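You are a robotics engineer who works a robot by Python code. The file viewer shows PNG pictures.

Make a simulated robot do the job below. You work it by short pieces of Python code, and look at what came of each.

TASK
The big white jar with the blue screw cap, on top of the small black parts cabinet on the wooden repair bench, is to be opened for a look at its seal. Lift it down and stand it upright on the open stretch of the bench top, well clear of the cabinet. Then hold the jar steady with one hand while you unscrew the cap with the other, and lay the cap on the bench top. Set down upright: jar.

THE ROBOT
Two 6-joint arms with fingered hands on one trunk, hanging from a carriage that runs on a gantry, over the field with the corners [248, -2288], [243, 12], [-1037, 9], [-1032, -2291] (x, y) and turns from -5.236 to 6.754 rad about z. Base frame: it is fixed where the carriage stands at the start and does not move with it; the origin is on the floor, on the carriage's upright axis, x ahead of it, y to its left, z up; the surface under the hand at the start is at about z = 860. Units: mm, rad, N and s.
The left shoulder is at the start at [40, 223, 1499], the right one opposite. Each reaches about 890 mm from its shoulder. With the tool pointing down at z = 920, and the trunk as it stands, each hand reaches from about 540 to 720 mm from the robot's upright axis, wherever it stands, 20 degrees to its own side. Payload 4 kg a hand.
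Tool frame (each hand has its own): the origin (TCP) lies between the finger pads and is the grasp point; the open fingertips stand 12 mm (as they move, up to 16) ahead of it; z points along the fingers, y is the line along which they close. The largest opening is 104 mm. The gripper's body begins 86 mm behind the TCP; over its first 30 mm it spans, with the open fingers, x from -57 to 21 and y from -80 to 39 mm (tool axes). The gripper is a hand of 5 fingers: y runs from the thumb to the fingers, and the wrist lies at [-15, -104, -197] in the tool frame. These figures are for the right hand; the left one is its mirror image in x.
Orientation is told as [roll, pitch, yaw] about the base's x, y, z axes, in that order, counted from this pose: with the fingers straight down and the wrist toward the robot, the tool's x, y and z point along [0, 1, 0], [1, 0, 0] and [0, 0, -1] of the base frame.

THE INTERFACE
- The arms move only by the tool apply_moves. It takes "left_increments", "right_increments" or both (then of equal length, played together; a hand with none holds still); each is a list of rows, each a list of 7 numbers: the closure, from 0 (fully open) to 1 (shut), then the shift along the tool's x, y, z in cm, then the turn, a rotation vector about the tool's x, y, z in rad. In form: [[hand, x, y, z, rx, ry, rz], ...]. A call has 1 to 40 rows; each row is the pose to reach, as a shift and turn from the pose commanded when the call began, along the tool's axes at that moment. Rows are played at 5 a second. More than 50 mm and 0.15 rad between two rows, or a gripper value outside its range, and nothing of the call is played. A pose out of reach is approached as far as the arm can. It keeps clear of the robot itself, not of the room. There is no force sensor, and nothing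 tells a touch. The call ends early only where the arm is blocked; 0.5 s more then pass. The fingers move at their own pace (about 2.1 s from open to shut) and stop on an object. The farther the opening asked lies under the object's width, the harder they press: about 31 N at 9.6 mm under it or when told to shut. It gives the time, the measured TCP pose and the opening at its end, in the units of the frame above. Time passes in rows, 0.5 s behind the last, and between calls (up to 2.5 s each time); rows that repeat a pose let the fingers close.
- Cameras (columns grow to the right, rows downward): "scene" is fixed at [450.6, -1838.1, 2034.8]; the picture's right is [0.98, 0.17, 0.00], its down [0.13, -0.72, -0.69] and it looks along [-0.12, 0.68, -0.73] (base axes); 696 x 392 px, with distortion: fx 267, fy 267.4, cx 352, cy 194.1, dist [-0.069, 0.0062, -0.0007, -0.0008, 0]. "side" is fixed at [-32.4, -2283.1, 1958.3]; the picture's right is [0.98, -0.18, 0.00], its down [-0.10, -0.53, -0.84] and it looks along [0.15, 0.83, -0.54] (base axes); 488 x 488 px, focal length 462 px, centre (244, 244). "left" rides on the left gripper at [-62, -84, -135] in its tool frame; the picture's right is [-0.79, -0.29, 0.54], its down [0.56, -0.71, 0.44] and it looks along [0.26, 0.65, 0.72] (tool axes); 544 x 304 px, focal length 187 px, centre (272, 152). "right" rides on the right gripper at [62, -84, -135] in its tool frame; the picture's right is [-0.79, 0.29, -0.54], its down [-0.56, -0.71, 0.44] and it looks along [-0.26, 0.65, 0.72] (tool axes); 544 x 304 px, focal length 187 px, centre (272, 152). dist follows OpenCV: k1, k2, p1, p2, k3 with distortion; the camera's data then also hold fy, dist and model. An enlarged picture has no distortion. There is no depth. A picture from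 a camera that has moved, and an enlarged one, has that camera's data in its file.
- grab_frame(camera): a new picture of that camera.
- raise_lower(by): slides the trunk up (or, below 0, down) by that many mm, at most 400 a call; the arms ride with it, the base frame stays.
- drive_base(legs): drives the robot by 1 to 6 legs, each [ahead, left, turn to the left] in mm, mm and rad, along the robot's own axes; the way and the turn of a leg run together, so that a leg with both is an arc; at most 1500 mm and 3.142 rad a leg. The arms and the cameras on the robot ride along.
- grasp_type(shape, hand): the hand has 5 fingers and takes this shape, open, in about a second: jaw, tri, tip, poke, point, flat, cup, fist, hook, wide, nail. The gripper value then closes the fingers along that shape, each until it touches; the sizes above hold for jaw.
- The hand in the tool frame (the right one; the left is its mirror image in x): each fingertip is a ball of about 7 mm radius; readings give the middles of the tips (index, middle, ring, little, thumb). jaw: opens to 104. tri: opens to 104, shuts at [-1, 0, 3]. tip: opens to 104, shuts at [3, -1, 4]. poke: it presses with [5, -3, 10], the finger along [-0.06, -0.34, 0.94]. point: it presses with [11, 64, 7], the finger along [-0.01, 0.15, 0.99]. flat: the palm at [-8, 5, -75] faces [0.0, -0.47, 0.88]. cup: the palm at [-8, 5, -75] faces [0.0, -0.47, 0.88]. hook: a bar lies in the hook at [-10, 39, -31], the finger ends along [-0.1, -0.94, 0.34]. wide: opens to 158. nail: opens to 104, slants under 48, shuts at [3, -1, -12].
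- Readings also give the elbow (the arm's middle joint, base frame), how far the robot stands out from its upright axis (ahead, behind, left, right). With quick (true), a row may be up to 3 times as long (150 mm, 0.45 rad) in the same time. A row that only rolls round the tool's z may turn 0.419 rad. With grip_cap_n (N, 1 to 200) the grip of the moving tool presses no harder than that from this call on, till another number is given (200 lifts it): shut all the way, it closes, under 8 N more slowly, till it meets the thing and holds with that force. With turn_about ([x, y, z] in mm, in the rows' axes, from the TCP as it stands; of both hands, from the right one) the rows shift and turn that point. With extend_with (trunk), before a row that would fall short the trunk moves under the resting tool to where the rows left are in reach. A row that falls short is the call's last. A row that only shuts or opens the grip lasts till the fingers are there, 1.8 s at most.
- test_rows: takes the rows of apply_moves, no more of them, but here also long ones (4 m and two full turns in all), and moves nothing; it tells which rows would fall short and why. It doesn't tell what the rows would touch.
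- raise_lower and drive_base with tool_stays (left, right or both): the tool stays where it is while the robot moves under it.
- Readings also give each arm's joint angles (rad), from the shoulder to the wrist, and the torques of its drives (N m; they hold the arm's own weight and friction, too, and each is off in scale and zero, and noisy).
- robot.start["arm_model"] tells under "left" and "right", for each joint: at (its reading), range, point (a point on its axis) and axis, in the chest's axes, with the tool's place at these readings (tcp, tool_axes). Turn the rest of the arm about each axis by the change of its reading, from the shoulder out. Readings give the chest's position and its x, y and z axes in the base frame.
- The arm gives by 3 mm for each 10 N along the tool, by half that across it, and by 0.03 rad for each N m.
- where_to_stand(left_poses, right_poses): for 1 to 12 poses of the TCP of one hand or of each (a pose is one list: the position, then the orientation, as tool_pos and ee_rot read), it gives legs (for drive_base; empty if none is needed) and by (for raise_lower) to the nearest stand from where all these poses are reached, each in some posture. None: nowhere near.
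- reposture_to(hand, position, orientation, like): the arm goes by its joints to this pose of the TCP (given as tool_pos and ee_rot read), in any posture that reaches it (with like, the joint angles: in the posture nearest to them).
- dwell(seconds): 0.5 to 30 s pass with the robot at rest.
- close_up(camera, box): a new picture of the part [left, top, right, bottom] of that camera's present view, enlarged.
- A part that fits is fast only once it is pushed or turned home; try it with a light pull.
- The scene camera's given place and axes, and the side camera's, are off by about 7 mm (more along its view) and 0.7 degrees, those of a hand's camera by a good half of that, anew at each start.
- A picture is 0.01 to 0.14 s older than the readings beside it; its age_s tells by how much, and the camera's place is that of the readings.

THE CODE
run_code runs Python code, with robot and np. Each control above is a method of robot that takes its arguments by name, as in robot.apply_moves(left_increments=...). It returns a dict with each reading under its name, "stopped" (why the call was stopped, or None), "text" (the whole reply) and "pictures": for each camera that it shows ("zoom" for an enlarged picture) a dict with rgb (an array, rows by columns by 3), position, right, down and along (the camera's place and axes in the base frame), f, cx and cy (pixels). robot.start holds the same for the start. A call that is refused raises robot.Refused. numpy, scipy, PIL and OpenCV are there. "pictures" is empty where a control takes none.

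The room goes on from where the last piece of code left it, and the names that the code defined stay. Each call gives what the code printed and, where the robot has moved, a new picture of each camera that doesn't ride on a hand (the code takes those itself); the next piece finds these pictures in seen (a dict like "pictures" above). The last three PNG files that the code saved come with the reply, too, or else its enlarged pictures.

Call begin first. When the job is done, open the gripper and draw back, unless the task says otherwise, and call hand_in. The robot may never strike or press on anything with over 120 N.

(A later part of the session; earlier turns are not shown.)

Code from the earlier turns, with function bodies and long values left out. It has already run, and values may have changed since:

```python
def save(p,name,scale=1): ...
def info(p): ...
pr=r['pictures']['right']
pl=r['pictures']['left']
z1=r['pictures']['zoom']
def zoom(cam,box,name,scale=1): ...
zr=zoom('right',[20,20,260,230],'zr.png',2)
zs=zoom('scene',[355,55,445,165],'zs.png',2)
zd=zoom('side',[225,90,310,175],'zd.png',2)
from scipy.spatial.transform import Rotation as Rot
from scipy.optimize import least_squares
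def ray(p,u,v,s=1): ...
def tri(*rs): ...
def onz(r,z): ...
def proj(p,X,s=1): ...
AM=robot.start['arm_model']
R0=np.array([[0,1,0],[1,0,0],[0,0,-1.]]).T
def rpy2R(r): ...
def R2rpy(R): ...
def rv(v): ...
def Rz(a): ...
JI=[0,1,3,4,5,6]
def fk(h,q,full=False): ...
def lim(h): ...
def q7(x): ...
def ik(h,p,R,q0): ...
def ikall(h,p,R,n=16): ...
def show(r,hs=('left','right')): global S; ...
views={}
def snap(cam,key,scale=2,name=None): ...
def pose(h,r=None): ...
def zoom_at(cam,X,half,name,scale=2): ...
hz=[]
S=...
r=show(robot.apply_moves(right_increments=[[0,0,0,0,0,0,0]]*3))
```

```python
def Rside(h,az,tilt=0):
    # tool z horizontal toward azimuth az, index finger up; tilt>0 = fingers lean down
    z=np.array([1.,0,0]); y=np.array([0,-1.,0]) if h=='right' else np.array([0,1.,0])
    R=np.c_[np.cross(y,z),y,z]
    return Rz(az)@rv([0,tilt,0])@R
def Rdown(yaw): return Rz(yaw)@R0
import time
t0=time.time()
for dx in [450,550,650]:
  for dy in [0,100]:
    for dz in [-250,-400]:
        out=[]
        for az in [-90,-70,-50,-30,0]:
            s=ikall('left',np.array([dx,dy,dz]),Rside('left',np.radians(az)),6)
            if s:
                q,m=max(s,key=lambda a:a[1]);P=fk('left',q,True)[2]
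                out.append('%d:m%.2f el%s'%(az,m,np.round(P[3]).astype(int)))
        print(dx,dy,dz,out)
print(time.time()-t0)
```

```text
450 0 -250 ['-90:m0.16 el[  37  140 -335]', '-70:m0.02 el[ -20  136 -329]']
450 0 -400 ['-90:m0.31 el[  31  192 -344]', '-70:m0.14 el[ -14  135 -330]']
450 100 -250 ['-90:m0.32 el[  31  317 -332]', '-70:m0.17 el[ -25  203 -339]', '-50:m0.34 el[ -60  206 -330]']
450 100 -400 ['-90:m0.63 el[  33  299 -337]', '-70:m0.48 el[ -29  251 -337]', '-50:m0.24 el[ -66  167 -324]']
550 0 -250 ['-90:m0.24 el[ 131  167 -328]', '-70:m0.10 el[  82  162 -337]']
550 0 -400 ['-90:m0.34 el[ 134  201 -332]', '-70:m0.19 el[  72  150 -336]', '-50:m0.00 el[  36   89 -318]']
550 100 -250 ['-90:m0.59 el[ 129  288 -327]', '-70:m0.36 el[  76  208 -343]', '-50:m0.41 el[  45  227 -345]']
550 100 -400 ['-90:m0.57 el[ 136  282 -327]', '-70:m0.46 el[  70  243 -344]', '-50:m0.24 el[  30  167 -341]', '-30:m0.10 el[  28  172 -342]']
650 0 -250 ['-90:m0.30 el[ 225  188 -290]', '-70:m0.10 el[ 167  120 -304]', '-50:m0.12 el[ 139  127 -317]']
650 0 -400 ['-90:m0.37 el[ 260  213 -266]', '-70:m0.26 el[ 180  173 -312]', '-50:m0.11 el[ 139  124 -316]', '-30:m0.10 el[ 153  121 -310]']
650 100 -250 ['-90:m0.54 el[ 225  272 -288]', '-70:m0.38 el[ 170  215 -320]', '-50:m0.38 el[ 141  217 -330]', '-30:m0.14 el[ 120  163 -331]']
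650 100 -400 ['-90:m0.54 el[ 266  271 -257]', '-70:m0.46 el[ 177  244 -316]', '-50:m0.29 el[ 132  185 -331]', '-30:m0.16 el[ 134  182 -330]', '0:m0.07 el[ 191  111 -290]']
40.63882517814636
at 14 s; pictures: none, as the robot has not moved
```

```python
def yawrange(h,p,y0):
    res=[]
    for q,m in ikall(h,p,Rdown(np.radians(y0)),8):
        rng=[]
        for sg in(-1,1):
            qq=q;y=y0
            while abs(y-y0)<250:
                q2,e,mm=ik(h,p,Rdown(np.radians(y+sg*10)),qq)
                if e>1e-3 or mm<.08 or np.abs(q2-qq).max()>.5: break
                qq=q2;y+=sg*10
            rng.append(y)
        res.append((rng,np.round(q,2).tolist()))
    return res
t0=time.time()
for dx in [400,500,600]:
  for dy in [-100,0,100]:
    for dz in [-180,-320]:
        print(dx,dy,dz,yawrange('right',np.array([dx,dy,dz]),40))
print(time.time()-t0)
```

```text
400 -100 -180 []
400 -100 -320 [([40, 70], [0.12, 0.07, 0.0, 2.24, -2.66, 1.8, 2.7])]
400 0 -180 []
400 0 -320 []
400 100 -180 []
400 100 -320 []
500 -100 -180 []
500 -100 -320 [([40, 80], [0.35, 0.05, 0.0, 1.9, -2.69, 1.71, 2.63])]
500 0 -180 []
500 0 -320 []
500 100 -180 []
500 100 -320 []
600 -100 -180 [([40, 70], [0.84, 0.03, 0.0, 1.56, -2.69, 1.85, 2.67]), ([40, 40], [0.83, -0.3, 0.0, 1.68, 0.12, -1.96, -0.45])]
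600 -100 -320 [([40, 130], [0.59, 0.03, 0.0, 1.49, -2.71, 1.56, 2.54]), ([40, 80], [0.59, -0.28, 0.0, 1.61, 0.11, -1.66, -0.56])]
600 0 -180 []
600 0 -320 []
600 100 -180 []
600 100 -320 []
17.102924346923828
at 14 s; pictures: none, as the robot has not moved
```

```python
def brot(a,th):
    K=np.array([[0,-a[2],a[1]],[a[2],0,-a[0]],[-a[1],a[0],0]])
    return np.eye(3)+np.sin(th)[:,None,None]*K+(1-np.cos(th))[:,None,None]*(K@K)
MOD={}
for h in AM:
    m=AM[h];MOD[h]=dict(p=np.array(m['point'])[JI],a=np.array([np.array(m['axis'][i])/np.linalg.norm(m['axis'][i]) for i in JI]),at=np.array(m['at'])[JI],tcp=np.array(m['tcp']),T=Rot.from_matrix(np.array(m['tool_axes']).T).as_matrix())
def bfk(h,X):
    m=MOD[h];N=len(X);R=np.tile(np.eye(3),(N,1,1));t=np.zeros((N,3));P=[];A=[]
    for i in range(6):
        p=m['p'][i];P.append(R@p+t);A.append(R@m['a'][i])
        Ri=brot(m['a'][i],X[:,i]-m['at'][i]);t=np.einsum('nij,nj->ni',R,p-Ri@p)+t;R=R@Ri
    return R@m['tcp']+t,R@m['T'],np.stack(P,1),np.stack(A,1)
def bik(h,p,R,X,it=30):
    lo,hi=lim(h);X=X.copy()
    for k in range(it):
        a,B,P,A=bfk(h,X)
        e=np.c_[(p-a)/300,Rot.from_matrix(R@B.transpose(0,2,1)).as_rotvec()]
        J=np.concatenate([np.cross(A,a[:,None]-P)/300,A],2).transpose(0,2,1)
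        n=np.linalg.norm(e,axis=1)
        lam=(1e-5+.05*n**2)[:,None,None]
        d=np.linalg.solve(J.transpose(0,2,1)@J+lam*np.eye(6),np.einsum('nji,nj->ni',J,e)[...,None])[...,0]
        d*=np.minimum(1,.6/(np.abs(d).max(1)+1e-9))[:,None]
        X=np.clip(X+d,lo,hi)
    sv=np.linalg.svd(J,compute_uv=False)[:,-1]
    return X,n,np.minimum((X-lo).min(1),(hi-X).min(1)),sv
def solve_many(h,ps,Rs,n=12,seed=0):
    lo,hi=lim(h);N=len(ps);rng=np.random.default_rng(seed)
    X,e,m,sv=bik(h,np.repeat(ps,n,0),np.repeat(Rs,n,0),rng.uniform(lo*.8+hi*.2,hi*.8+lo*.2,(N*n,6)))
    m=np.where(e<2e-3,m,-1)
    return X.reshape(N,n,6),m.reshape(N,n),sv.reshape(N,n)
t0=time.time()
yaws=np.arange(-180,180,15)
print(' '*18,''.join('%-2s'%('|' if y%90==0 else ' ') for y in yaws))
for dz in [-100,-250,-400]:
  for dx in [350,450,550,650]:
    for dy in [-350,-200,-50,100]:
        X,m,sv=solve_many('right',np.tile([dx,dy,dz],(len(yaws),1)).astype(float),np.array([Rdown(np.radians(y)) for y in yaws]),10)
        s=''
        for i in range(len(yaws)):
            a=any((m[i]>.05)&(X[i,:,4]>0));b=any((m[i]>.05)&(X[i,:,4]<0))
            s+=('A' if a else '.')+('b' if b else ' ')
        print('%5d %5d %5d '%(dx,dy,dz),s)
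print(time.time()-t0)
```

```text
|           |           |           |           
  350  -350  -100  . . . . . . . . . A . . . . . . . . AbAbA A A A 
  350  -200  -100  . . . . . . . . . . . . . . . A A . A A . . . . 
  350   -50  -100  . . . . . . . . . . . . . . . . . . . . . . . . 
  350   100  -100  . . . . . . . . . . . . . . . . . . . . . . . . 
  450  -350  -100  . . . . . . . . . . .b.bAb.bAbAbAb. A A A . . . 
  450  -200  -100  . . . . . . . . . . . . . . . . . . . . . . . . 
  450   -50  -100  . . . . . . . . . . . . . . . . . . . . . . . . 
  450   100  -100  . . . . . . . . . . . . . . . . . . . . . . . . 
  550  -350  -100  . . . . . . . . . . . . A . A A A A . . . . . . 
  550  -200  -100  . . . . . . . . . . . . . . . . . . . . . . . . 
  550   -50  -100  . . . . . . . . . . . . . . . . . . . . . . . . 
  550   100  -100  . . . . . . . . . . . . . . . . . . . . . . . . 
  650  -350  -100  . . . . . . . . .b.b.b.b.b.bAbA A . . . . . . . 
  650  -200  -100  . . . . . . . . .b.b.b.b.b.bA A A . . . . . . . 
  650   -50  -100  . . . . . . . . . . . . . . . AbAb. A .b. . . . 
  650   100  -100  . . . . . . . . . . . . . . . . A . . . . . . . 
  350  -350  -250  . . . . . . . . . . A . . . . . . . AbAbA A A A 
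  350  -200  -250  . . . . . . . . . . . . . . A . A . A A . . . . 
  350   -50  -250  . . . . . . . . . . . . . . . . . . . . . . . . 
  350   100  -250  . . . . . . . . . . . . . . . . . . . . . . . . 
  450  -350  -250  . . . . . . . . . .bA AbAb.bAbAbAbAbA A A . . . 
  450  -200  -250  . . . . . . . . . . . . . . . A A . . . . . . . 
  450   -50  -250  . . . . . . . . . . . . . . . . . . . . . . . . 
  450   100  -250  . . . . . . . . . . . . . . . . . . . . . . . . 
  550  -350  -250  . . . . . . . . .b.b.bAb.b.bAbAbAbA . . . . . . 
  550  -200  -250  . . . . . . . . . . . . .b.bAbA A . . . . . . . 
  550   -50  -250  . . . . . . . . . . . . . . . A A . . . . . . . 
  550   100  -250  . . . . . . . . . . . . . . . . . . . A A A . . 
  650  -350  -250  . . . . .b.b.b.bAb.b.b.b.b.bAbAbAb.b. . . . . . 
  650  -200  -250  . . . . . . .b.bAbAb.b.b.b.bAbAbAb.bA . . . . . 
  650   -50  -250  . . . . . . . . . . . . . . . AbAb.bAb.b. . . . 
  650   100  -250  . . . . . . . . . . . . . . . . . . . . . . . . 
  350  -350  -400  . . . . . . .b.b.b.bAbAbAbAb.bA AbAbAbAb. . . . 
  350  -200  -400  . . . . . . . . . . . . . .b.bAbAb.bA A . . . . 
  350   -50  -400  . . . . . . . . . . . . . . . . A . A . . . . . 
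  350   100  -400  . . . . . . . . . . . . . . . . . . . . . . . . 
  450  -350  -400  . . . . . . .b.b.b.b.bAbAb.bAbAbAb.bAbA . . . . 
  450  -200  -400  . . . . . . A A A A . . .b.bAbAbAb.bA . . . . . 
  450   -50  -400  . . . . . . . . . . . . . . . . A . A . . . . . 
  450   100  -400  . . . . . . . . . . . . . . . . . . . . . . . . 
  550  -350  -400  . . . . . .bAb.b.b.b.bAb.bAbAbAbAb.bAbA A A . . 
  550  -200  -400  . . . . . .bA A A A . .b.b.bAbAbAb.bAbA . . . . 
  550   -50  -400  . . . . . . . . . . . . . . . A Ab.bAbAbA A A . 
  550   100  -400  . . . . . . . . . . . . . . . . . . A A A . . . 
  650  -350  -400  . . . . . .bAb.bAb.b.b.b.bAbAbAbAb. . . . . . . 
  650  -200  -400  . . . . . . AbAbAbAb.b.b.b.bAbAbAb.b.b. . . . . 
  650   -50  -400  . . . . . . . . . . A . . . . AbAb.b.b. . . . . 
  650   100  -400  . . . . . . . . . . . . . . . . A . . . . . . . 
6.573042154312134
at 14 s; pictures: none, as the robot has not moved
```

```python
def track(h,ps,Rs,x0):
    out=[];x=np.array(x0)[None]
    for p,R in zip(ps,Rs):
        x2,e,m,sv=bik(h,np.array(p)[None],np.array(R)[None],x,8)
        out.append((x2[0],e[0],m[0],sv[0],np.abs(x2-x).max()));x=x2
    return out
def branch_range(h,p,y0,x0,mm=.06):
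    rng=[]
    for sg in(-1,1):
        x=x0[None];y=y0
        while abs(y-y0)<200:
            x2,e,m,sv=bik(h,p[None],Rdown(np.radians(y+5*sg))[None],x,5)
            if e[0]>1e-3 or m[0]<mm or np.abs(x2-x).max()>.3:break
            x=x2;y+=5*sg
        rng.append(y)
    return rng
t0=time.time()
for dz in [-250,-330,-410]:
  for dx in [500,580,660]:
    for dy in [-200,-140,-80]:
        p=np.array([dx,dy,dz],float)
        X,m,sv=solve_many('right',p[None],Rdown(np.radians(55))[None],60)
        sols=[]
        for x,mm in zip(X[0],m[0]):
            if mm>.05 and not any(np.abs(x-s).max()<.05 for s in sols): sols.append(x)
        rr=[(('A' if x[4]>0 else 'b'),branch_range('right',p,55,x)) for x in sols]
        azs=[-130,-115,-100,-85,-70]
        ps=[];Rs=[]
        for tl in(0,15):
          for az in azs:
            ps.append(p-[0,0,80]);Rs.append(Rside('left',np.radians(az),np.radians(tl)))
        X,m,sv=solve_many('left',np.array(ps),np.array(Rs),30)
        print(dx,dy,dz,rr,'| L',np.round(m.max(1),2))
print(time.time()-t0)
```

```text
500 -200 -250 [('A', [30, 75])] | L [ 0.08  0.04 -1.   -1.   -1.    0.07  0.03 -1.   -1.   -1.  ]
500 -140 -250 [('A', [25, 70])] | L [ 0.17  0.13  0.07 -1.   -1.    0.17  0.03 -1.   -1.   -1.  ]
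500 -80 -250 [('A', [40, 60])] | L [ 0.23  0.2   0.11  0.08 -1.    0.18  0.13  0.02 -1.   -1.  ]
580 -200 -250 [('A', [20, 85]), ('b', [-20, 55])] | L [-1.    0.07  0.02 -1.   -1.   -1.    0.09  0.03 -1.   -1.  ]
580 -140 -250 [('A', [25, 85])] | L [-1.    0.17  0.12  0.03 -1.   -1.    0.18  0.01 -1.   -1.  ]
580 -80 -250 [('A', [40, 90]), ('b', [50, 55])] | L [-1.    0.27  0.18  0.15  0.02  0.24  0.2   0.11 -1.    0.04]
660 -200 -250 [('A', [15, 95]), ('b', [-110, 100])] | L [-1.   -1.   -1.   -1.   -1.   -1.   -1.    0.02  0.   -1.  ]
660 -140 -250 [('A', [30, 100]), ('b', [-5, 100])] | L [-1.   -1.    0.18  0.07 -1.   -1.   -1.    0.09  0.08 -1.  ]
660 -80 -250 [('A', [40, 95]), ('b', [30, 100])] | L [-1.   -1.    0.25  0.17  0.07 -1.   -1.    0.19  0.08 -1.  ]
500 -200 -330 [('A', [25, 90]), ('b', [0, 65])] | L [-1.    0.07  0.01 -1.   -1.    0.06  0.07  0.01 -1.   -1.  ]
500 -140 -330 [('A', [25, 90]), ('b', [30, 55])] | L [-1.    0.16  0.11  0.01 -1.    0.19  0.17  0.11  0.02 -1.  ]
500 -80 -330 [('A', [40, 90])] | L [ 0.26  0.26  0.21  0.13 -1.    0.28  0.27  0.18  0.14  0.02]
580 -200 -330 [('A', [20, 100]), ('b', [-25, 80])] | L [-1.   -1.   -1.   -1.   -1.   -1.   -1.    0.05 -1.   -1.  ]
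580 -140 -330 [('A', [25, 105]), ('b', [15, 80])] | L [-1.   -1.    0.15  0.06 -1.   -1.    0.15  0.15  0.07 -1.  ]
580 -80 -330 [('A', [40, 115]), ('b', [45, 85])] | L [-1.   -1.    0.24  0.16  0.06 -1.    0.24  0.25  0.18  0.07]
660 -200 -330 [('A', [15, 90]), ('b', [-100, 95])] | L [-1.   -1.   -1.   -1.   -1.   -1.   -1.   -1.    0.04 -1.  ]
660 -140 -330 [('A', [30, 90]), ('b', [-10, 95])] | L [-1.   -1.   -1.   -1.    0.1  -1.   -1.   -1.    0.09 -1.  ]
660 -80 -330 [('A', [40, 90]), ('b', [25, 95])] | L [-1.   -1.   -1.    0.25  0.15 -1.   -1.   -1.    0.19  0.1 ]
500 -200 -410 [('A', [20, 105]), ('b', [-10, 85])] | L [-1.   -1.   -1.    0.03 -1.   -1.   -1.    0.04 -1.   -1.  ]
500 -140 -410 [('A', [25, 105]), ('b', [25, 85])] | L [-1.   -1.    0.17  0.1   0.05 -1.    0.14  0.13  0.05 -1.  ]
500 -80 -410 [('A', [40, 110]), ('b', [55, 90])] | L [-1.   -1.    0.26  0.2   0.13 -1.    0.27  0.23  0.15  0.03]
580 -200 -410 [('A', [15, 130]), ('b', [-40, 105])] | L [-1.   -1.   -1.   -1.   -1.   -1.   -1.   -1.    0.01 -1.  ]
580 -140 -410 [('A', [25, 130]), ('b', [5, 115])] | L [-1.   -1.   -1.   -1.    0.15 -1.   -1.   -1.    0.07 -1.  ]
580 -80 -410 [('A', [40, 125]), ('b', [40, 130])] | L [-1.   -1.   -1.    0.26  0.2  -1.   -1.    0.24  0.17  0.06]
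660 -200 -410 [('A', [15, 75]), ('b', [-90, 80])] | L [-1. -1. -1. -1. -1. -1. -1. -1. -1. -1.]
660 -140 -410 [('A', [25, 80]), ('b', [-25, 85])] | L [-1. -1. -1. -1. -1. -1. -1. -1. -1. -1.]
660 -80 -410 [('A', [35, 80]), ('b', [15, 85])] | L [-1.   -1.   -1.   -1.   -1.   -1.   -1.   -1.   -1.    0.16]
11.936030626296997
at 14 s; pictures: none, as the robot has not moved
```

```python
def sols(h,p,R,n=80):
    X,m,sv=solve_many(h,np.array(p,float)[None],R[None],n);out=[]
    for x,mm,s in zip(X[0],m[0],sv[0]):
        if mm>=0 and not any(np.abs(x-o[0]).max()<.05 for o in out): out.append((x,mm,s))
    return out
H=np.radians(35);J=np.array([482,-74,0.]);rel=np.array([570,-110,0.])
base=J-Rz(H)@rel;ch=base+[0,0,1600];print(base)
for az,tl in[(-80,0),(-85,0),(-85,8),(-90,0)]:
    for x,m,s in sols('left',rel+[0,0,-355],Rside('left',np.radians(az),np.radians(tl))):
        P=fk('left',q7(x),True)[2]
        print('L',az,tl,x,round(m,2),round(s,3),np.round((P[3:]@Rz(H).T+ch)).astype(int).tolist())
for y in[35,45,60,80,100]:
    for x,m,s in sols('right',rel+[0,0,-294],Rdown(np.radians(y))):
        P=fk('right',q7(x),True)[2]
        print('R',y,x,round(m,2),round(s,3),np.round((P[3:]@Rz(H).T+ch)).astype(int).tolist())
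```

```text
[ -48.01  -310.832    0.   ]
L -80 0 [ 0.189 -0.351  1.069 -1.526  0.636  2.653] 0.05 0.22 [[-1, -150, 1288], [82, -123, 1233], [269, -8, 1230], [323, -16, 1230]]
L -85 0 [ 0.238 -0.313  1.019 -1.543  0.719  2.696] 0.09 0.236 [[5, -131, 1289], [87, -102, 1233], [275, 10, 1230], [329, -2, 1230]]
L -85 0 [ 0.201 -0.376  1.452  1.113 -0.798  0.126] 0.03 0.265 [[6, -155, 1292], [97, -110, 1273], [275, 10, 1230], [329, -2, 1230]]
L -85 8 [ 0.224 -0.298  1.129 -1.804  0.701  2.88 ] 0.1 0.234 [[-1, -129, 1286], [84, -95, 1238], [275, 10, 1258], [328, -2, 1252]]
L -90 0 [ 0.292 -0.28   0.957 -1.549  0.803  2.719] 0.12 0.247 [[13, -112, 1292], [94, -83, 1235], [283, 28, 1230], [336, 11, 1230]]
L -90 0 [ 0.253 -0.335  1.4    1.169 -0.872  0.118] 0.07 0.269 [[12, -134, 1293], [103, -89, 1273], [283, 28, 1230], [336, 11, 1230]]
R 35 [ 0.543  0.052  1.685 -2.735  1.666  2.673] 0.13 0.47 [[290, -369, 1321], [370, -314, 1358], [460, -177, 1503], [472, -146, 1459]]
R 35 [ 0.539 -0.326  1.777  0.027 -1.764 -0.509] 0.08 0.409 [[208, -269, 1336], [282, -214, 1381], [460, -177, 1503], [472, -146, 1459]]
R 45 [ 0.575  0.077  1.607 -2.622  1.68   2.522] 0.24 0.492 [[302, -371, 1329], [383, -316, 1361], [479, -179, 1503], [484, -147, 1459]]
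R 45 [ 0.568 -0.271  1.755  0.175 -1.823 -0.609] 0.13 0.411 [[227, -278, 1337], [301, -223, 1383], [479, -179, 1503], [484, -147, 1459]]
R 60 [ 0.633  0.095  1.478 -2.493  1.729  2.284] 0.28 0.488 [[317, -367, 1342], [401, -313, 1367], [506, -177, 1503], [503, -144, 1459]]
R 60 [ 0.62  -0.202  1.692  0.374 -1.905 -0.762] 0.1 0.425 [[254, -288, 1343], [328, -231, 1388], [506, -177, 1503], [503, -144, 1459]]
R 80 [ 0.725  0.092  1.287 -2.401  1.836  1.956] 0.17 0.437 [[335, -353, 1364], [422, -299, 1379], [540, -162, 1503], [526, -132, 1459]]
R 100 [ 0.83   0.069  1.082 -2.4    1.966  1.62 ] 0.04 0.372 [[351, -333, 1391], [438, -278, 1395], [567, -137, 1503], [543, -114, 1459]]
at 14 s; pictures: none, as the robot has not moved
```

```python
def skel(h,x):
    a,B,P,A=bfk(h,np.array(x)[None]);P=P[0];A=A[0]
    tube=P[3]+A[3]*np.dot(P[4]-P[3],A[3])
    return dict(el=P[2],fa=P[3],tube=tube,wr=P[4],fl=P[5])
for rel in([570,-90,0],[570,-60,0],[600,-80,0],[540,-70,0]):
    rel=np.array(rel,float);print(rel)
    for az,tl in[(-80,0),(-90,0),(-90,8),(-100,0)]:
        for x,m,s in sols('left',rel+[0,0,-365],Rside('left',np.radians(az),np.radians(tl))):
            if x[3]>0: print('  L',az,tl,x,round(m,2),{k:np.round(v).astype(int).tolist() for k,v in skel('left',x).items()})
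    for x,m,s in sols('right',rel+[0,0,-304],Rdown(np.radians(60))):
        print('  R',x,branch_range('right',rel+[0,0,-304],60,x),branch_range('right',rel+[0,0,-360],60,x),{k:np.round(v).astype(int).tolist() for k,v in skel('right',x).items()})
```

```text
[570. -90.   0.]
  L -80 0 [ 0.151 -0.365  1.492  1.122 -0.726  0.116] 0.04 {'el': [118, 100, -313], 'fa': [219, 87, -334], 'tube': [428, 81, -318], 'wr': [433, 86, -380], 'fl': [473, 49, -380]}
  L -90 0 [ 0.25  -0.282  1.392  1.231 -0.878  0.102] 0.12 {'el': [151, 127, -313], 'fa': [251, 114, -334], 'tube': [460, 104, -318], 'wr': [466, 107, -380], 'fl': [499, 63, -380]}
  L -90 8 [ 0.241 -0.33   1.471  0.992 -0.922  0.188] 0.07 {'el': [147, 112, -309], 'fa': [249, 99, -323], 'tube': [456, 92, -292], 'wr': [466, 107, -352], 'fl': [499, 64, -358]}
  L -100 0 [ 0.37  -0.218  1.241  1.339 -1.03   0.055] 0.18 {'el': [190, 149, -302], 'fa': [289, 136, -327], 'tube': [498, 121, -317], 'wr': [501, 122, -380], 'fl': [526, 73, -380]}
  R [ 0.618  0.045  1.473 -2.544  1.709  2.277] [35, 100] [35, 120] {'el': [264, -238, -263], 'fa': [365, -240, -240], 'tube': [547, -241, -135], 'wr': [531, -188, -107], 'fl': [547, -159, -151]}
  R [ 0.606 -0.257  1.665  0.313 -1.87  -0.785] [45, 70] [40, 90] {'el': [255, -136, -256], 'fa': [349, -130, -215], 'tube': [510, -135, -80], 'wr': [531, -188, -107], 'fl': [547, -159, -151]}
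[570. -60.   0.]
  L -80 0 [ 0.141 -0.299  1.532  1.16  -0.745  0.154] 0.1 {'el': [116, 122, -321], 'fa': [217, 112, -340], 'tube': [426, 109, -318], 'wr': [433, 116, -380], 'fl': [473, 79, -380]}
  L -90 0 [ 0.24  -0.218  1.427  1.278 -0.898  0.128] 0.18 {'el': [149, 149, -319], 'fa': [250, 139, -339], 'tube': [459, 133, -318], 'wr': [466, 137, -380], 'fl': [499, 93, -380]}
  L -90 8 [ 0.232 -0.262  1.508  1.045 -0.944  0.213] 0.14 {'el': [146, 134, -317], 'fa': [248, 125, -329], 'tube': [455, 121, -293], 'wr': [466, 137, -352], 'fl': [499, 94, -358]}
  L -100 0 [ 0.359 -0.157  1.274  1.386 -1.055  0.075] 0.24 {'el': [188, 169, -308], 'fa': [288, 160, -331], 'tube': [497, 150, -318], 'wr': [501, 152, -380], 'fl': [526, 103, -380]}
  R [ 0.619 -0.029  1.472 -2.617  1.705  2.283] [45, 105] [45, 145] {'el': [264, -213, -263], 'fa': [365, -212, -240], 'tube': [547, -211, -135], 'wr': [531, -158, -107], 'fl': [547, -129, -151]}
  R [ 0.609 -0.338  1.633  0.228 -1.843 -0.799] [60, 75] [55, 95] {'el': [251, -109, -249], 'fa': [346, -101, -210], 'tube': [511, -105, -80], 'wr': [531, -158, -107], 'fl': [547, -129, -151]}
[600. -80.   0.]
  L -80 0 [ 0.246 -0.311  1.386  1.185 -0.697  0.109] 0.09 {'el': [149, 118, -310], 'fa': [249, 103, -332], 'tube': [458, 91, -318], 'wr': [463, 96, -380], 'fl': [503, 59, -380]}
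  L -90 0 [ 0.351 -0.234  1.264  1.306 -0.856  0.069] 0.17 {'el': [183, 143, -304], 'fa': [283, 129, -328], 'tube': [492, 115, -318], 'wr': [496, 117, -380], 'fl': [529, 73, -380]}
  L -90 8 [ 0.337 -0.277  1.354  1.057 -0.891  0.173] 0.12 {'el': [178, 129, -302], 'fa': [279, 115, -319], 'tube': [487, 102, -292], 'wr': [496, 117, -352], 'fl': [529, 74, -358]}
  L -100 0 [ 0.484 -0.175  1.075  1.419 -1.016 -0.006] 0.23 {'el': [224, 163, -286], 'fa': [322, 150, -316], 'tube': [532, 133, -317], 'wr': [531, 132, -380], 'fl': [556, 83, -380]}
  R [ 0.697  0.018  1.328 -2.574  1.653  2.242] [40, 130] [40, 125] {'el': [284, -229, -244], 'fa': [386, -230, -228], 'tube': [575, -231, -136], 'wr': [561, -178, -107], 'fl': [577, -149, -151]}
  R [ 0.684 -0.253  1.518  0.315 -1.795 -0.789] [40, 85] [40, 125] {'el': [274, -137, -239], 'fa': [371, -128, -204], 'tube': [540, -125, -80], 'wr': [561, -178, -107], 'fl': [577, -149, -151]}
[540. -70.   0.]
  L -80 0 [ 0.05  -0.353  1.625  1.112 -0.775  0.145] 0.05 {'el': [86, 104, -321], 'fa': [188, 96, -339], 'tube': [397, 100, -318], 'wr': [403, 106, -380], 'fl': [443, 69, -380]}
  L -90 0 [ 0.146 -0.266  1.537  1.219 -0.921  0.143] 0.14 {'el': [118, 133, -324], 'fa': [220, 124, -342], 'tube': [428, 122, -318], 'wr': [436, 127, -380], 'fl': [469, 83, -380]}
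  L -90 8 [ 0.141 -0.315  1.612  0.991 -0.974  0.214] 0.09 {'el': [116, 116, -320], 'fa': [218, 108, -330], 'tube': [425, 111, -293], 'wr': [436, 127, -352], 'fl': [469, 84, -358]}
  L -100 0 [ 0.258 -0.199  1.408  1.324 -1.07   0.112] 0.2 {'el': [155, 155, -319], 'fa': [256, 146, -338], 'tube': [465, 139, -318], 'wr': [471, 142, -380], 'fl': [496, 93, -380]}
  R [ 0.544 -0.006  1.607 -2.588  1.758  2.313] [40, 90] [40, 105] {'el': [244, -221, -279], 'fa': [343, -221, -250], 'tube': [519, -221, -134], 'wr': [501, -168, -107], 'fl': [517, -139, -151]}
  R [ 0.536 -0.352  1.769  0.214 -1.914 -0.811] [60, 65] [60, 85] {'el': [231, -104, -262], 'fa': [324, -101, -218], 'tube': [482, -115, -79], 'wr': [501, -168, -107], 'fl': [517, -139, -151]}
at 14 s; pictures: none, as the robot has not moved
```

```python
G={'left':0.,'right':0.}
def chest(r=None):
    r=r or S
    return np.array(r['chest position'],float),np.array(r['chest axes'],float).T
def drive_to(x,y,hd,**kw):
    bx,by,bh=S['robot x, y, heading']
    legs=[]
    d=Rz(-bh)@np.array([x-bx,y-by,0])
    if np.linalg.norm(d)>1: legs.append([float(d[0]),float(d[1]),0.])
    if abs(hd-bh)>.01: legs.append([0.,0.,float(hd-bh)])
    return show(robot.drive_base(legs=legs,**kw))
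def mkrows(h,p,R,g,n):
    p0,Rc=pose(h);dp=Rc.T@(np.array(p)-p0);w=Rot.from_matrix(Rc.T@R).as_rotvec()
    return [[float(g)]+(dp*k/n/10).tolist()+(w*k/n).tolist() for k in range(1,n+1)]
def nsteps(h,p,R,sp,sr):
    p0,Rc=pose(h)
    return max(1,int(np.ceil(max(np.linalg.norm(np.array(p)-p0)/sp,Rot.from_matrix(Rc.T@R).magnitude()/sr))))
def go(h,p,R=None,g=None,sp=20,sr=.08,test=False,**kw):
    if R is None:R=pose(h)[1]
    if g is None:g=G[h]
    rows=mkrows(h,p,R,g,min(40,nsteps(h,p,R,sp,sr)))
    if test: return robot.test_rows(**{h+'_increments':rows})['text']
    G[h]=g
    r=show(robot.apply_moves(**{h+'_increments':rows},**kw),(h,))
    if r['stopped'] or 'short' in r['text']: print(r['text'][-600:])
    return r
drive_to(-400,-400,np.radians(25))
show(robot.raise_lower(by=100))
c,Rc=chest()
xl=[s for s in sols('left',[590,80,-360],Rside('left',np.radians(-90))) if s[0][3]>0][0][0]
xr=[s for s in sols('right',[600,-230,-230],Rdown(np.radians(55))) if s[0][4]>0][0][0]
print(xl,xr)
try:
    r=show(robot.reposture_to(hand='left',position=(c+Rc@[590,80,-360]).tolist(),orientation=R2rpy(Rc@Rside('left',np.radians(-90))).tolist(),like=q7(xl).tolist()))
except robot.Refused as e: print(e)
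c,Rc=chest()
try:
    r=show(robot.reposture_to(hand='right',position=(c+Rc@[600,-230,-230]).tolist(),orientation=R2rpy(Rc@Rdown(np.radians(55))).tolist(),like=q7(xr).tolist()))
except robot.Refused as e: print(e)
snap('right','r2');snap('left','l2')
```

```text
t 18.1 stopped None | base [-394.5, -413.0, 0.453] chest [-396.7, -406.2, 1498.6]
  left [-126.9, 152.9, 1415.2] [-0.002, -0.004, 0.451] w 157.6 q [-0.086, 2.218, 0.0, 2.231, 1.477, -0.637, 0.963]
  right [24.9, -564.8, 1478.1] [0.001, 0.0, 0.452] w 156.9 q [0.808, 1.543, 0.0, 2.285, -1.485, 1.714, -2.419]
t 19.8 stopped None | base [-394.5, -413.0, 0.452] chest [-396.0, -406.7, 1598.3]
  left [-127.0, 153.6, 1515.7] [0.001, -0.001, 0.451] w 157.6 q [-0.086, 2.22, 0.0, 2.231, 1.477, -0.637, 0.963]
  right [24.8, -565.7, 1578.6] [0.001, -0.002, 0.45] w 156.9 q [0.81, 1.541, 0.0, 2.285, -1.485, 1.712, -2.419]
[ 0.295  0.114  1.389  1.599 -0.95   0.141] [ 0.797  0.356  1.333 -2.285  1.756  2.3  ]
t 24.1 stopped None | base [-394.5, -412.9, 0.452] chest [-396.1, -406.7, 1598.1]
  left [100.7, -77.8, 1239.0] [-1.574, -0.004, 0.454] w 157.6 q [0.295, 0.113, 0.0, 1.384, 1.606, -0.946, 0.133]
  right [24.7, -565.9, 1578.5] [0.001, -0.002, 0.45] w 156.9 q [0.81, 1.541, 0.0, 2.285, -1.485, 1.714, -2.419]
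t 29.5 stopped None | base [-394.5, -413.0, 0.452] chest [-396.1, -406.8, 1597.8]
  left [100.6, -77.5, 1238.9] [-1.573, -0.005, 0.454] w 157.6 q [0.295, 0.113, 0.0, 1.386, 1.604, -0.946, 0.134]
  right [243.9, -351.8, 1368.6] [-0.006, 0.004, 1.411] w 157.0 q [0.798, 0.354, 0.0, 1.335, -2.292, 1.756, 2.299]
at 30 s; pictures: scene, side, r2.png, l2.png
```

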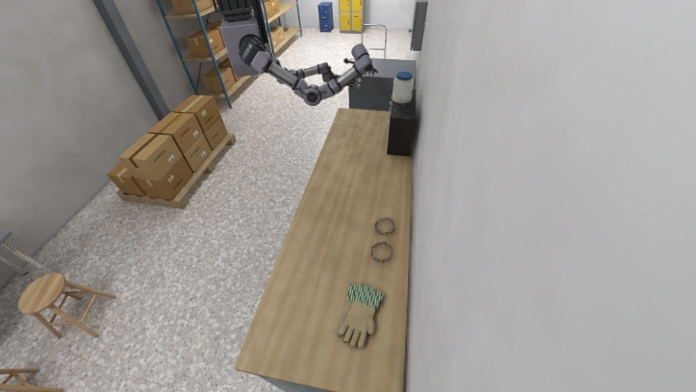

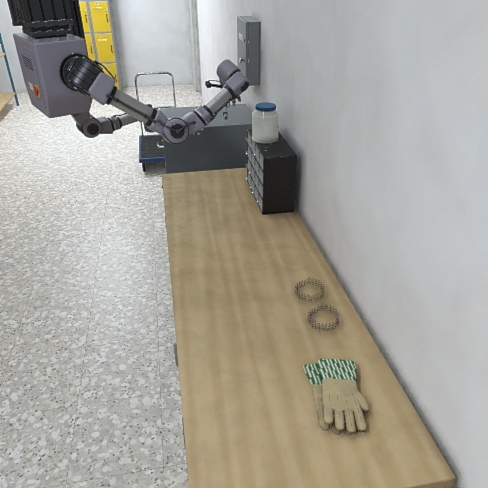

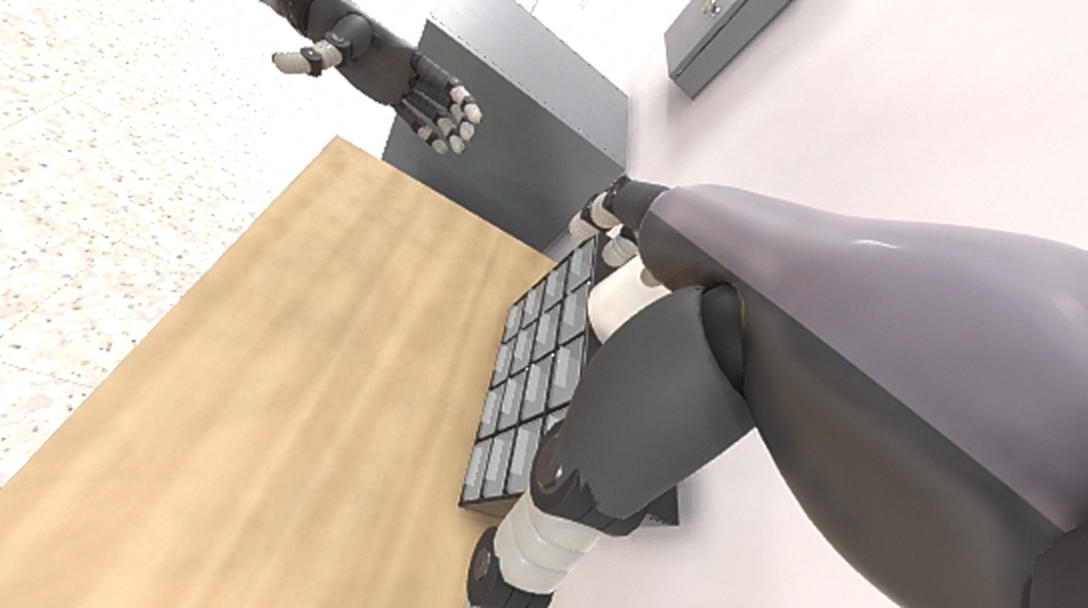

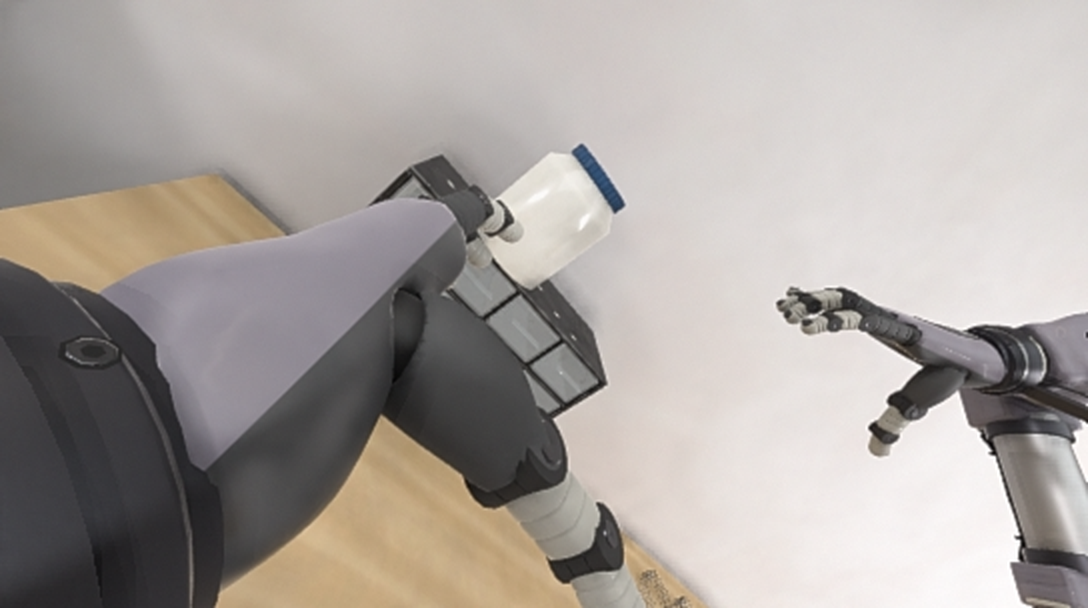

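```python
print(S['text'])
zl2=zoom('left',[160,55,340,215],'zl2.png',2);views['zl2']=zl2
a=zoom('side',[60,50,280,190],'a.png',2)
b=zoom('scene',[260,30,430,125],'b.png',2)
```

```text
t: 29.5
left_tool_pos: [100.6, -77.5, 1238.9]
left_ee_rot: [-1.573, -0.005, 0.454]
left_grip_width: 157.6
left_shape: wide
left_fingertips: [[-13.5, 85.1, -17.1], [10.4, 86.1, -16.1], [33.5, 86.2, -20.2], [60.5, 77.8, -39.8], [-0.2, -84.6, -14.4]]
left_joint angles: [0.295, 0.113, 0.0, 1.386, 1.604, -0.946, 0.134]
left_joint torques: [14.92, 1.76, -0.42, 8.13, 0.79, 0.19, -0.09]
left_elbow: [-357.5, -95.4, 1278.5]
right_tool_pos: [243.9, -351.8, 1368.6]
right_ee_rot: [-0.006, 0.004, 1.411]
right_grip_width: 157.0
right_shape: wide
right_fingertips: [[13.9, 84.7, -17.6], [-9.7, 85.8, -15.4], [-34.4, 86.5, -20.1], [-60.2, 77.4, -40.4], [0.0, -85.1, -14.4]]
right_joint angles: [0.798, 0.354, 0.0, 1.335, -2.292, 1.756, 2.299]
right_joint torques: [21.38, 3.36, 0.55, 7.75, 1.63, -0.44, -0.02]
right_elbow: [16.4, -589.6, 1396.3]
trunk travel left (down, up): [-772.0, 28.0]
robot x, y, heading: [-394.5, -413.0, 0.452]
stands out: [705.0, 94.0, 330.0, 429.0]
chest position: [-396.1, -406.8, 1597.8]
chest axes: [[0.9001, 0.4358, 0.0], [-0.4358, 0.9001, 0.0], [0.0, 0.0, 1.0]]
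at 30 s; pictures: zl2.png, a.png, b.png
```

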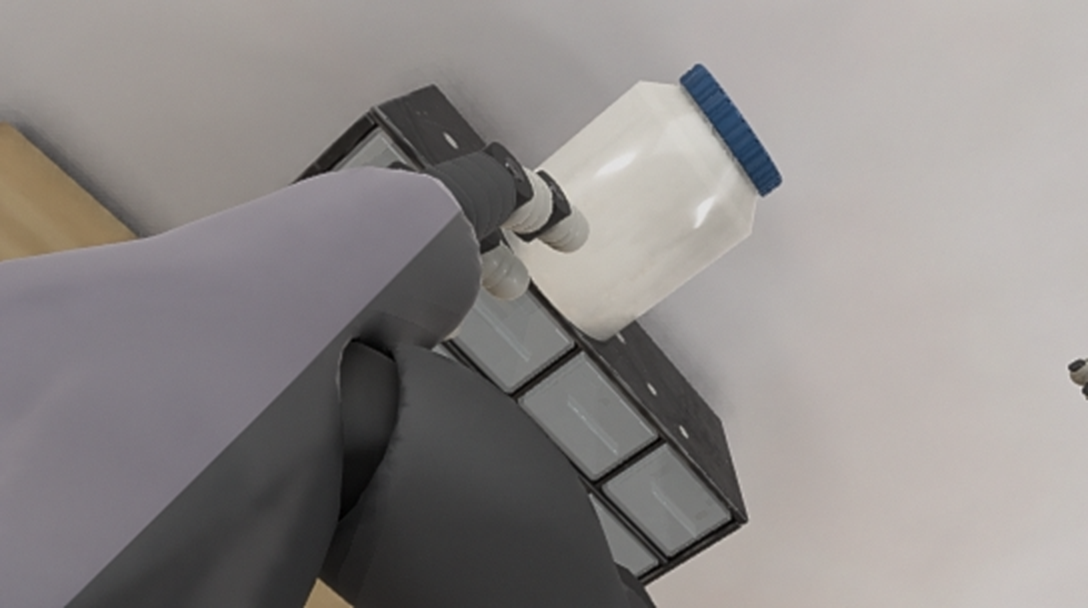

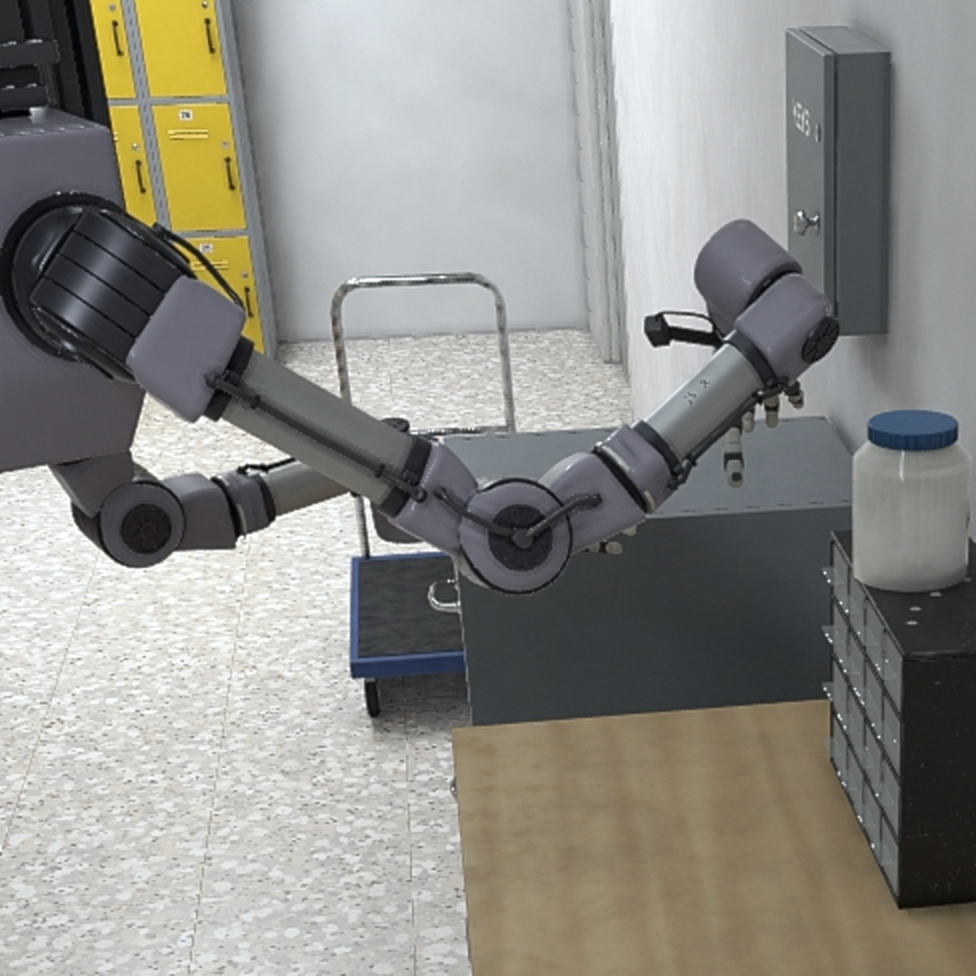

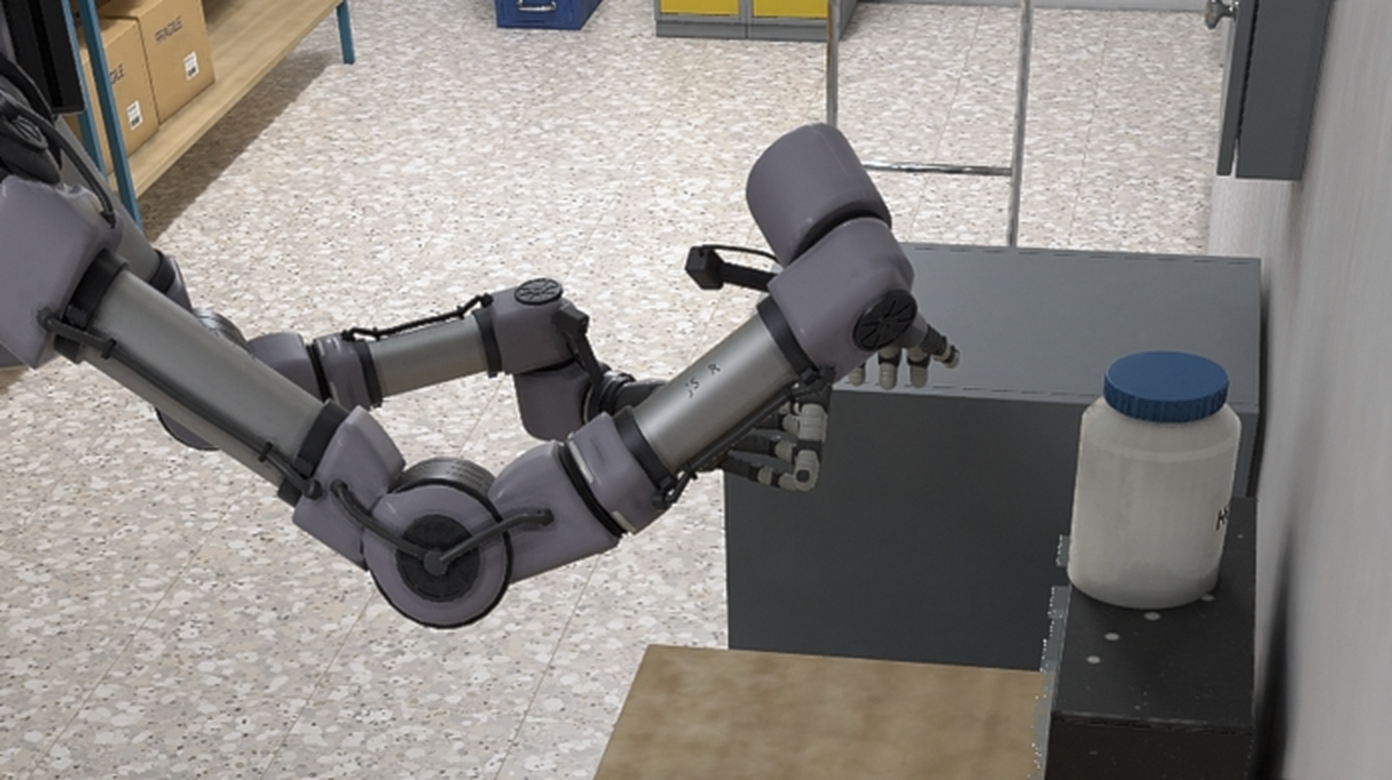

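```python
drive_to(-245,-413,S['robot x, y, heading'][2])
snap('right','r3');snap('left','l3')
```

```text
t 31.1 stopped None | base [-246.8, -402.6, 0.451] chest [-244.6, -406.5, 1598.4]
  left [251.6, -79.0, 1239.5] [-1.572, 0.001, 0.446] w 157.6 q [0.298, 0.115, 0.0, 1.382, 1.604, -0.955, 0.134]
  right [396.2, -354.0, 1368.3] [-0.001, 0.003, 1.408] w 157.0 q [0.799, 0.354, 0.0, 1.33, -2.29, 1.758, 2.299]
at 31 s; pictures: scene, side, r3.png, l3.png
```

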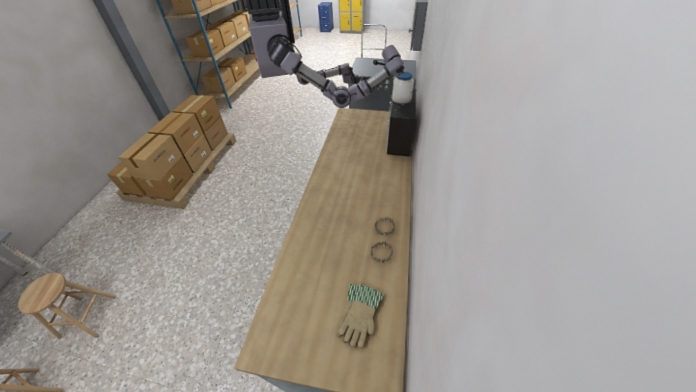

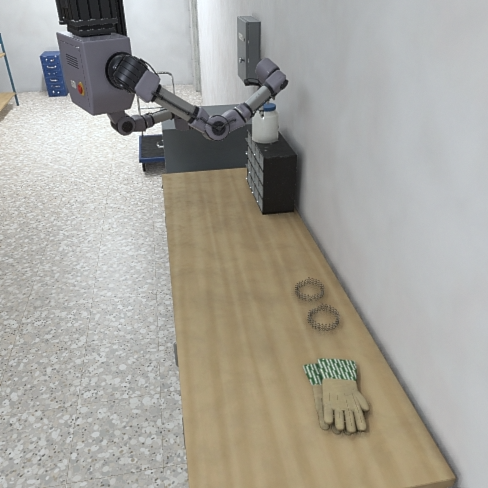

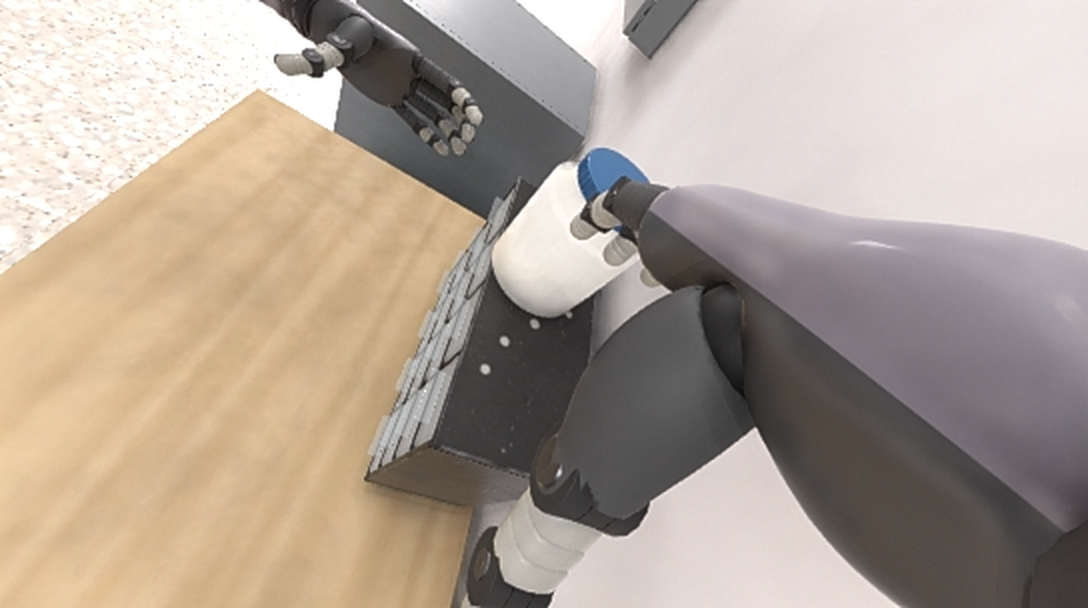

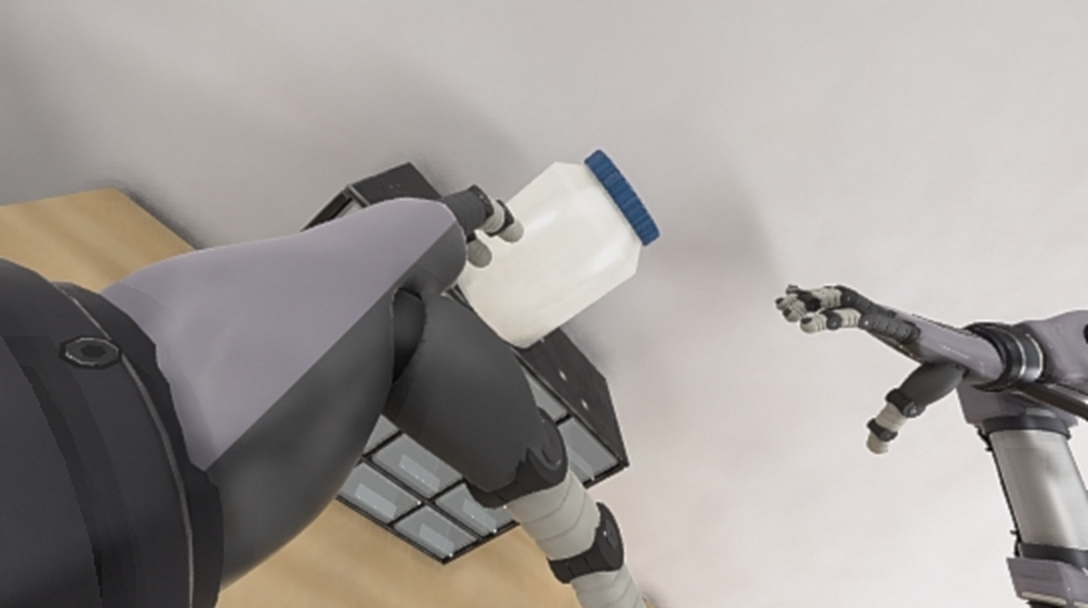

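```python
views.update(zr=zr,zs=zs,zd=zd,z1=z1)
camof=dict(r0='right',zr='right',r1='right',r2='right',r3='right',l0='left',l1='left',l2='left',zl2='left',l3='left',zs='scene',zd='side',z1='side')
grp={k:k for k in camof};grp.update(zr='r0',zl2='l2',z1='zd')
obs={
'r0':dict(FR=(429,392),BR=(482,302),FL=(68,187),s1=(382,338),s2=(358,312),s3=(344,276),FRb=(376,437)),
'zr':dict(s1=(553,432),s2=(518,394),s3=(498,342),FR=(625,508),BR=(697,379),FL=(99,212),FRb=(545,575)),
'r1':dict(FR=(513,243),BR=(542,199),FL=(302,86),BL=(363,56),s1=(482,205),s2=(467,187),s3=(456,164),s4=(357,86),FRb=(455,315),FLb=(290,208),BC=(261,113)),
'l0':dict(BL=(980,193),BLb=(921,326),FLb=(1050,427),BC=(780,386)),
'l1':dict(BL=(753,78),FL=(845,120),s4=(825,73),FLb=(840,258),BLb=(775,205),BC=(682,263)),
'r2':dict(FRb=(459,505),FLb=(510,306),FC=(337,136),BR=(678,524)),
'zl2':dict(BL=(434,85),FL=(372,108),s4=(450,141),s2=(652,388),s1=(684,432),BR=(719,419),FR=(747,521)),
'r3':dict(FR=(433,446),FRb=(364,481),FL=(520,177),s1=(485,369),s2=(504,341),s3=(534,323),FC=(259,90)),
'l3':dict(BL=(411,162),FL=(348,185),BR=(605,378),FR=(629,466),s1=(585,404),s2=(562,375),FRb=(445,564)),
'zs':dict(s1=(658,398),s2=(675,377),s3=(710,359),FR=(622,447),BR=(799,455),FRb=(597,706),FC=(267,385),BRb=(754,719)),
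'zd':dict(s1=(465,693),s2=(474,657),s3=(527,619),FR=(444,780),BR=(828,752),FL=(257,457)),
'z1':dict(FRb=(434,974),BRb=(668,953))}
def tipw(h,i,r=None):
    r=r or S;p,R=pose(h,r);return p+R@np.array(r[h+'_fingertips'][i])
known=[('r3',tipw('left',4),(284,63)),('r3',tipw('left',0),(472,116)),('r3',tipw('left',2),(456,145)),('r3',tipw('left',3),(440,146)),
('r3',tipw('right',0),(581,229)),('r3',tipw('right',1),(615,255)),('l3',tipw('right',4),(877,446)),('l3',tipw('right',0),(810,324)),('l3',tipw('left',0),(512,231)),('l3',tipw('left',1),(479,255))]
def corr(p,c,e=None):
    M=np.c_[p['right'],p['down'],p['along']];M=Rot.from_matrix(M).as_matrix();q=dict(p)
    c=np.array(c)+(0 if e is None else e)
    q['position']=np.array(p['position'])+M@c[:3];M2=M@rv(c[3:]/1000)
    q['right'],q['down'],q['along']=M2.T;return q
def BA():
    global CAL,FE,VE
    names=sorted({n for o in obs.values() for n in o});cams=['left','right','scene','side'];gs=sorted({grp[k] for k in obs if camof[k] in('left','right')})
    X0=np.array([tri(*[ray(views[k],*o[n],2) for k,o in obs.items() if n in o])[0] for n in names])
    def un(x):
        return dict(zip(cams,x[:24].reshape(4,6))),dict(zip(gs,x[24:24+6*len(gs)].reshape(-1,6))),dict(zip(names,x[24+6*len(gs):].reshape(-1,3)))
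    def f(x):
        C,E,F=un(x);res=[]
        for c in cams: res+=list(C[c]/(np.array([2.5]*3+[5]*3) if c in('left','right') else np.array([5,5,7,9,9,9])))
        for g in gs: res+=list(E[g]/np.array([.7]*3+[2]*3))
        V={k:corr(views[k],C[camof[k]],E.get(grp[k])) for k in obs}
        for k,o in obs.items():
            res+=list(((proj(V[k],np.array([F[n] for n in o]),2)-np.array(list(o.values())))/(1.5 if camof[k] in('left','right') else 2.5)).ravel())
        for k,X,uv in known: res+=list((proj(V[k],X,2)[0]-uv)/3)
        for n in['FR','BR','FL','BL','s1','s2','s3','s4']: res.append((F[n][2]-F['s2'][2])/1)
        for n in['FRb','FLb','BLb','BRb','BC','FC']: res.append((F[n][2]-F['FRb'][2])/1.5)
        return np.array(res)
    s=least_squares(f,np.r_[np.zeros(24+6*len(gs)),X0.ravel()],loss='soft_l1')
    CAL,VE,FE=un(s.x);print('rms',np.sqrt((s.fun**2).mean()),np.abs(s.fun).max())
    for c in cams:print(c,CAL[c])
    for n in names:print(n,FE[n])
BA()
def cv(k): return corr(views[k],CAL[camof[k]],VE.get(grp[k]))
for k,X,uv in known: print(k,proj(cv(k),X,2)[0]-uv)
```

```text
rms 0.5326431225678696 3.5532240674540048
left [-2.279  0.364 -0.36   0.349 -3.374  5.063]
right [1.394 0.632 8.883 3.679 5.794 5.652]
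scene [ -1.549   0.709   0.727   0.125 -10.629  12.423]
side [ 1.33  -1.564 -0.647  3.226 -1.372  0.491]
BC [590.331 257.87  861.563]
BL [ 571.329   60.243 1159.288]
BLb [574.322  58.234 862.349]
BR [ 574.07  -336.598 1158.855]
BRb [ 575.979 -336.547  862.111]
FC [-49.185 252.474 861.887]
FL [ 414.776   59.599 1158.601]
FLb [415.365  59.105 862.589]
FR [ 416.31  -337.045 1158.301]
FRb [ 416.494 -337.5    862.08 ]
s1 [ 443.099 -252.672 1160.213]
s2 [ 456.417 -212.106 1159.547]
s3 [ 487.963 -172.607 1159.902]
s4 [ 493.06    19.874 1159.573]
r3 [0.502 0.539]
r3 [1.693 1.557]
r3 [1.989 2.492]
r3 [1.381 3.913]
r3 [ 1.271 -0.585]
r3 [-2.016  0.695]
l3 [-0.195  0.293]
l3 [0.155 1.026]
l3 [-1.174 -0.597]
l3 [0.817 1.05 ]
at 31 s; pictures: none, as the robot has not moved
```

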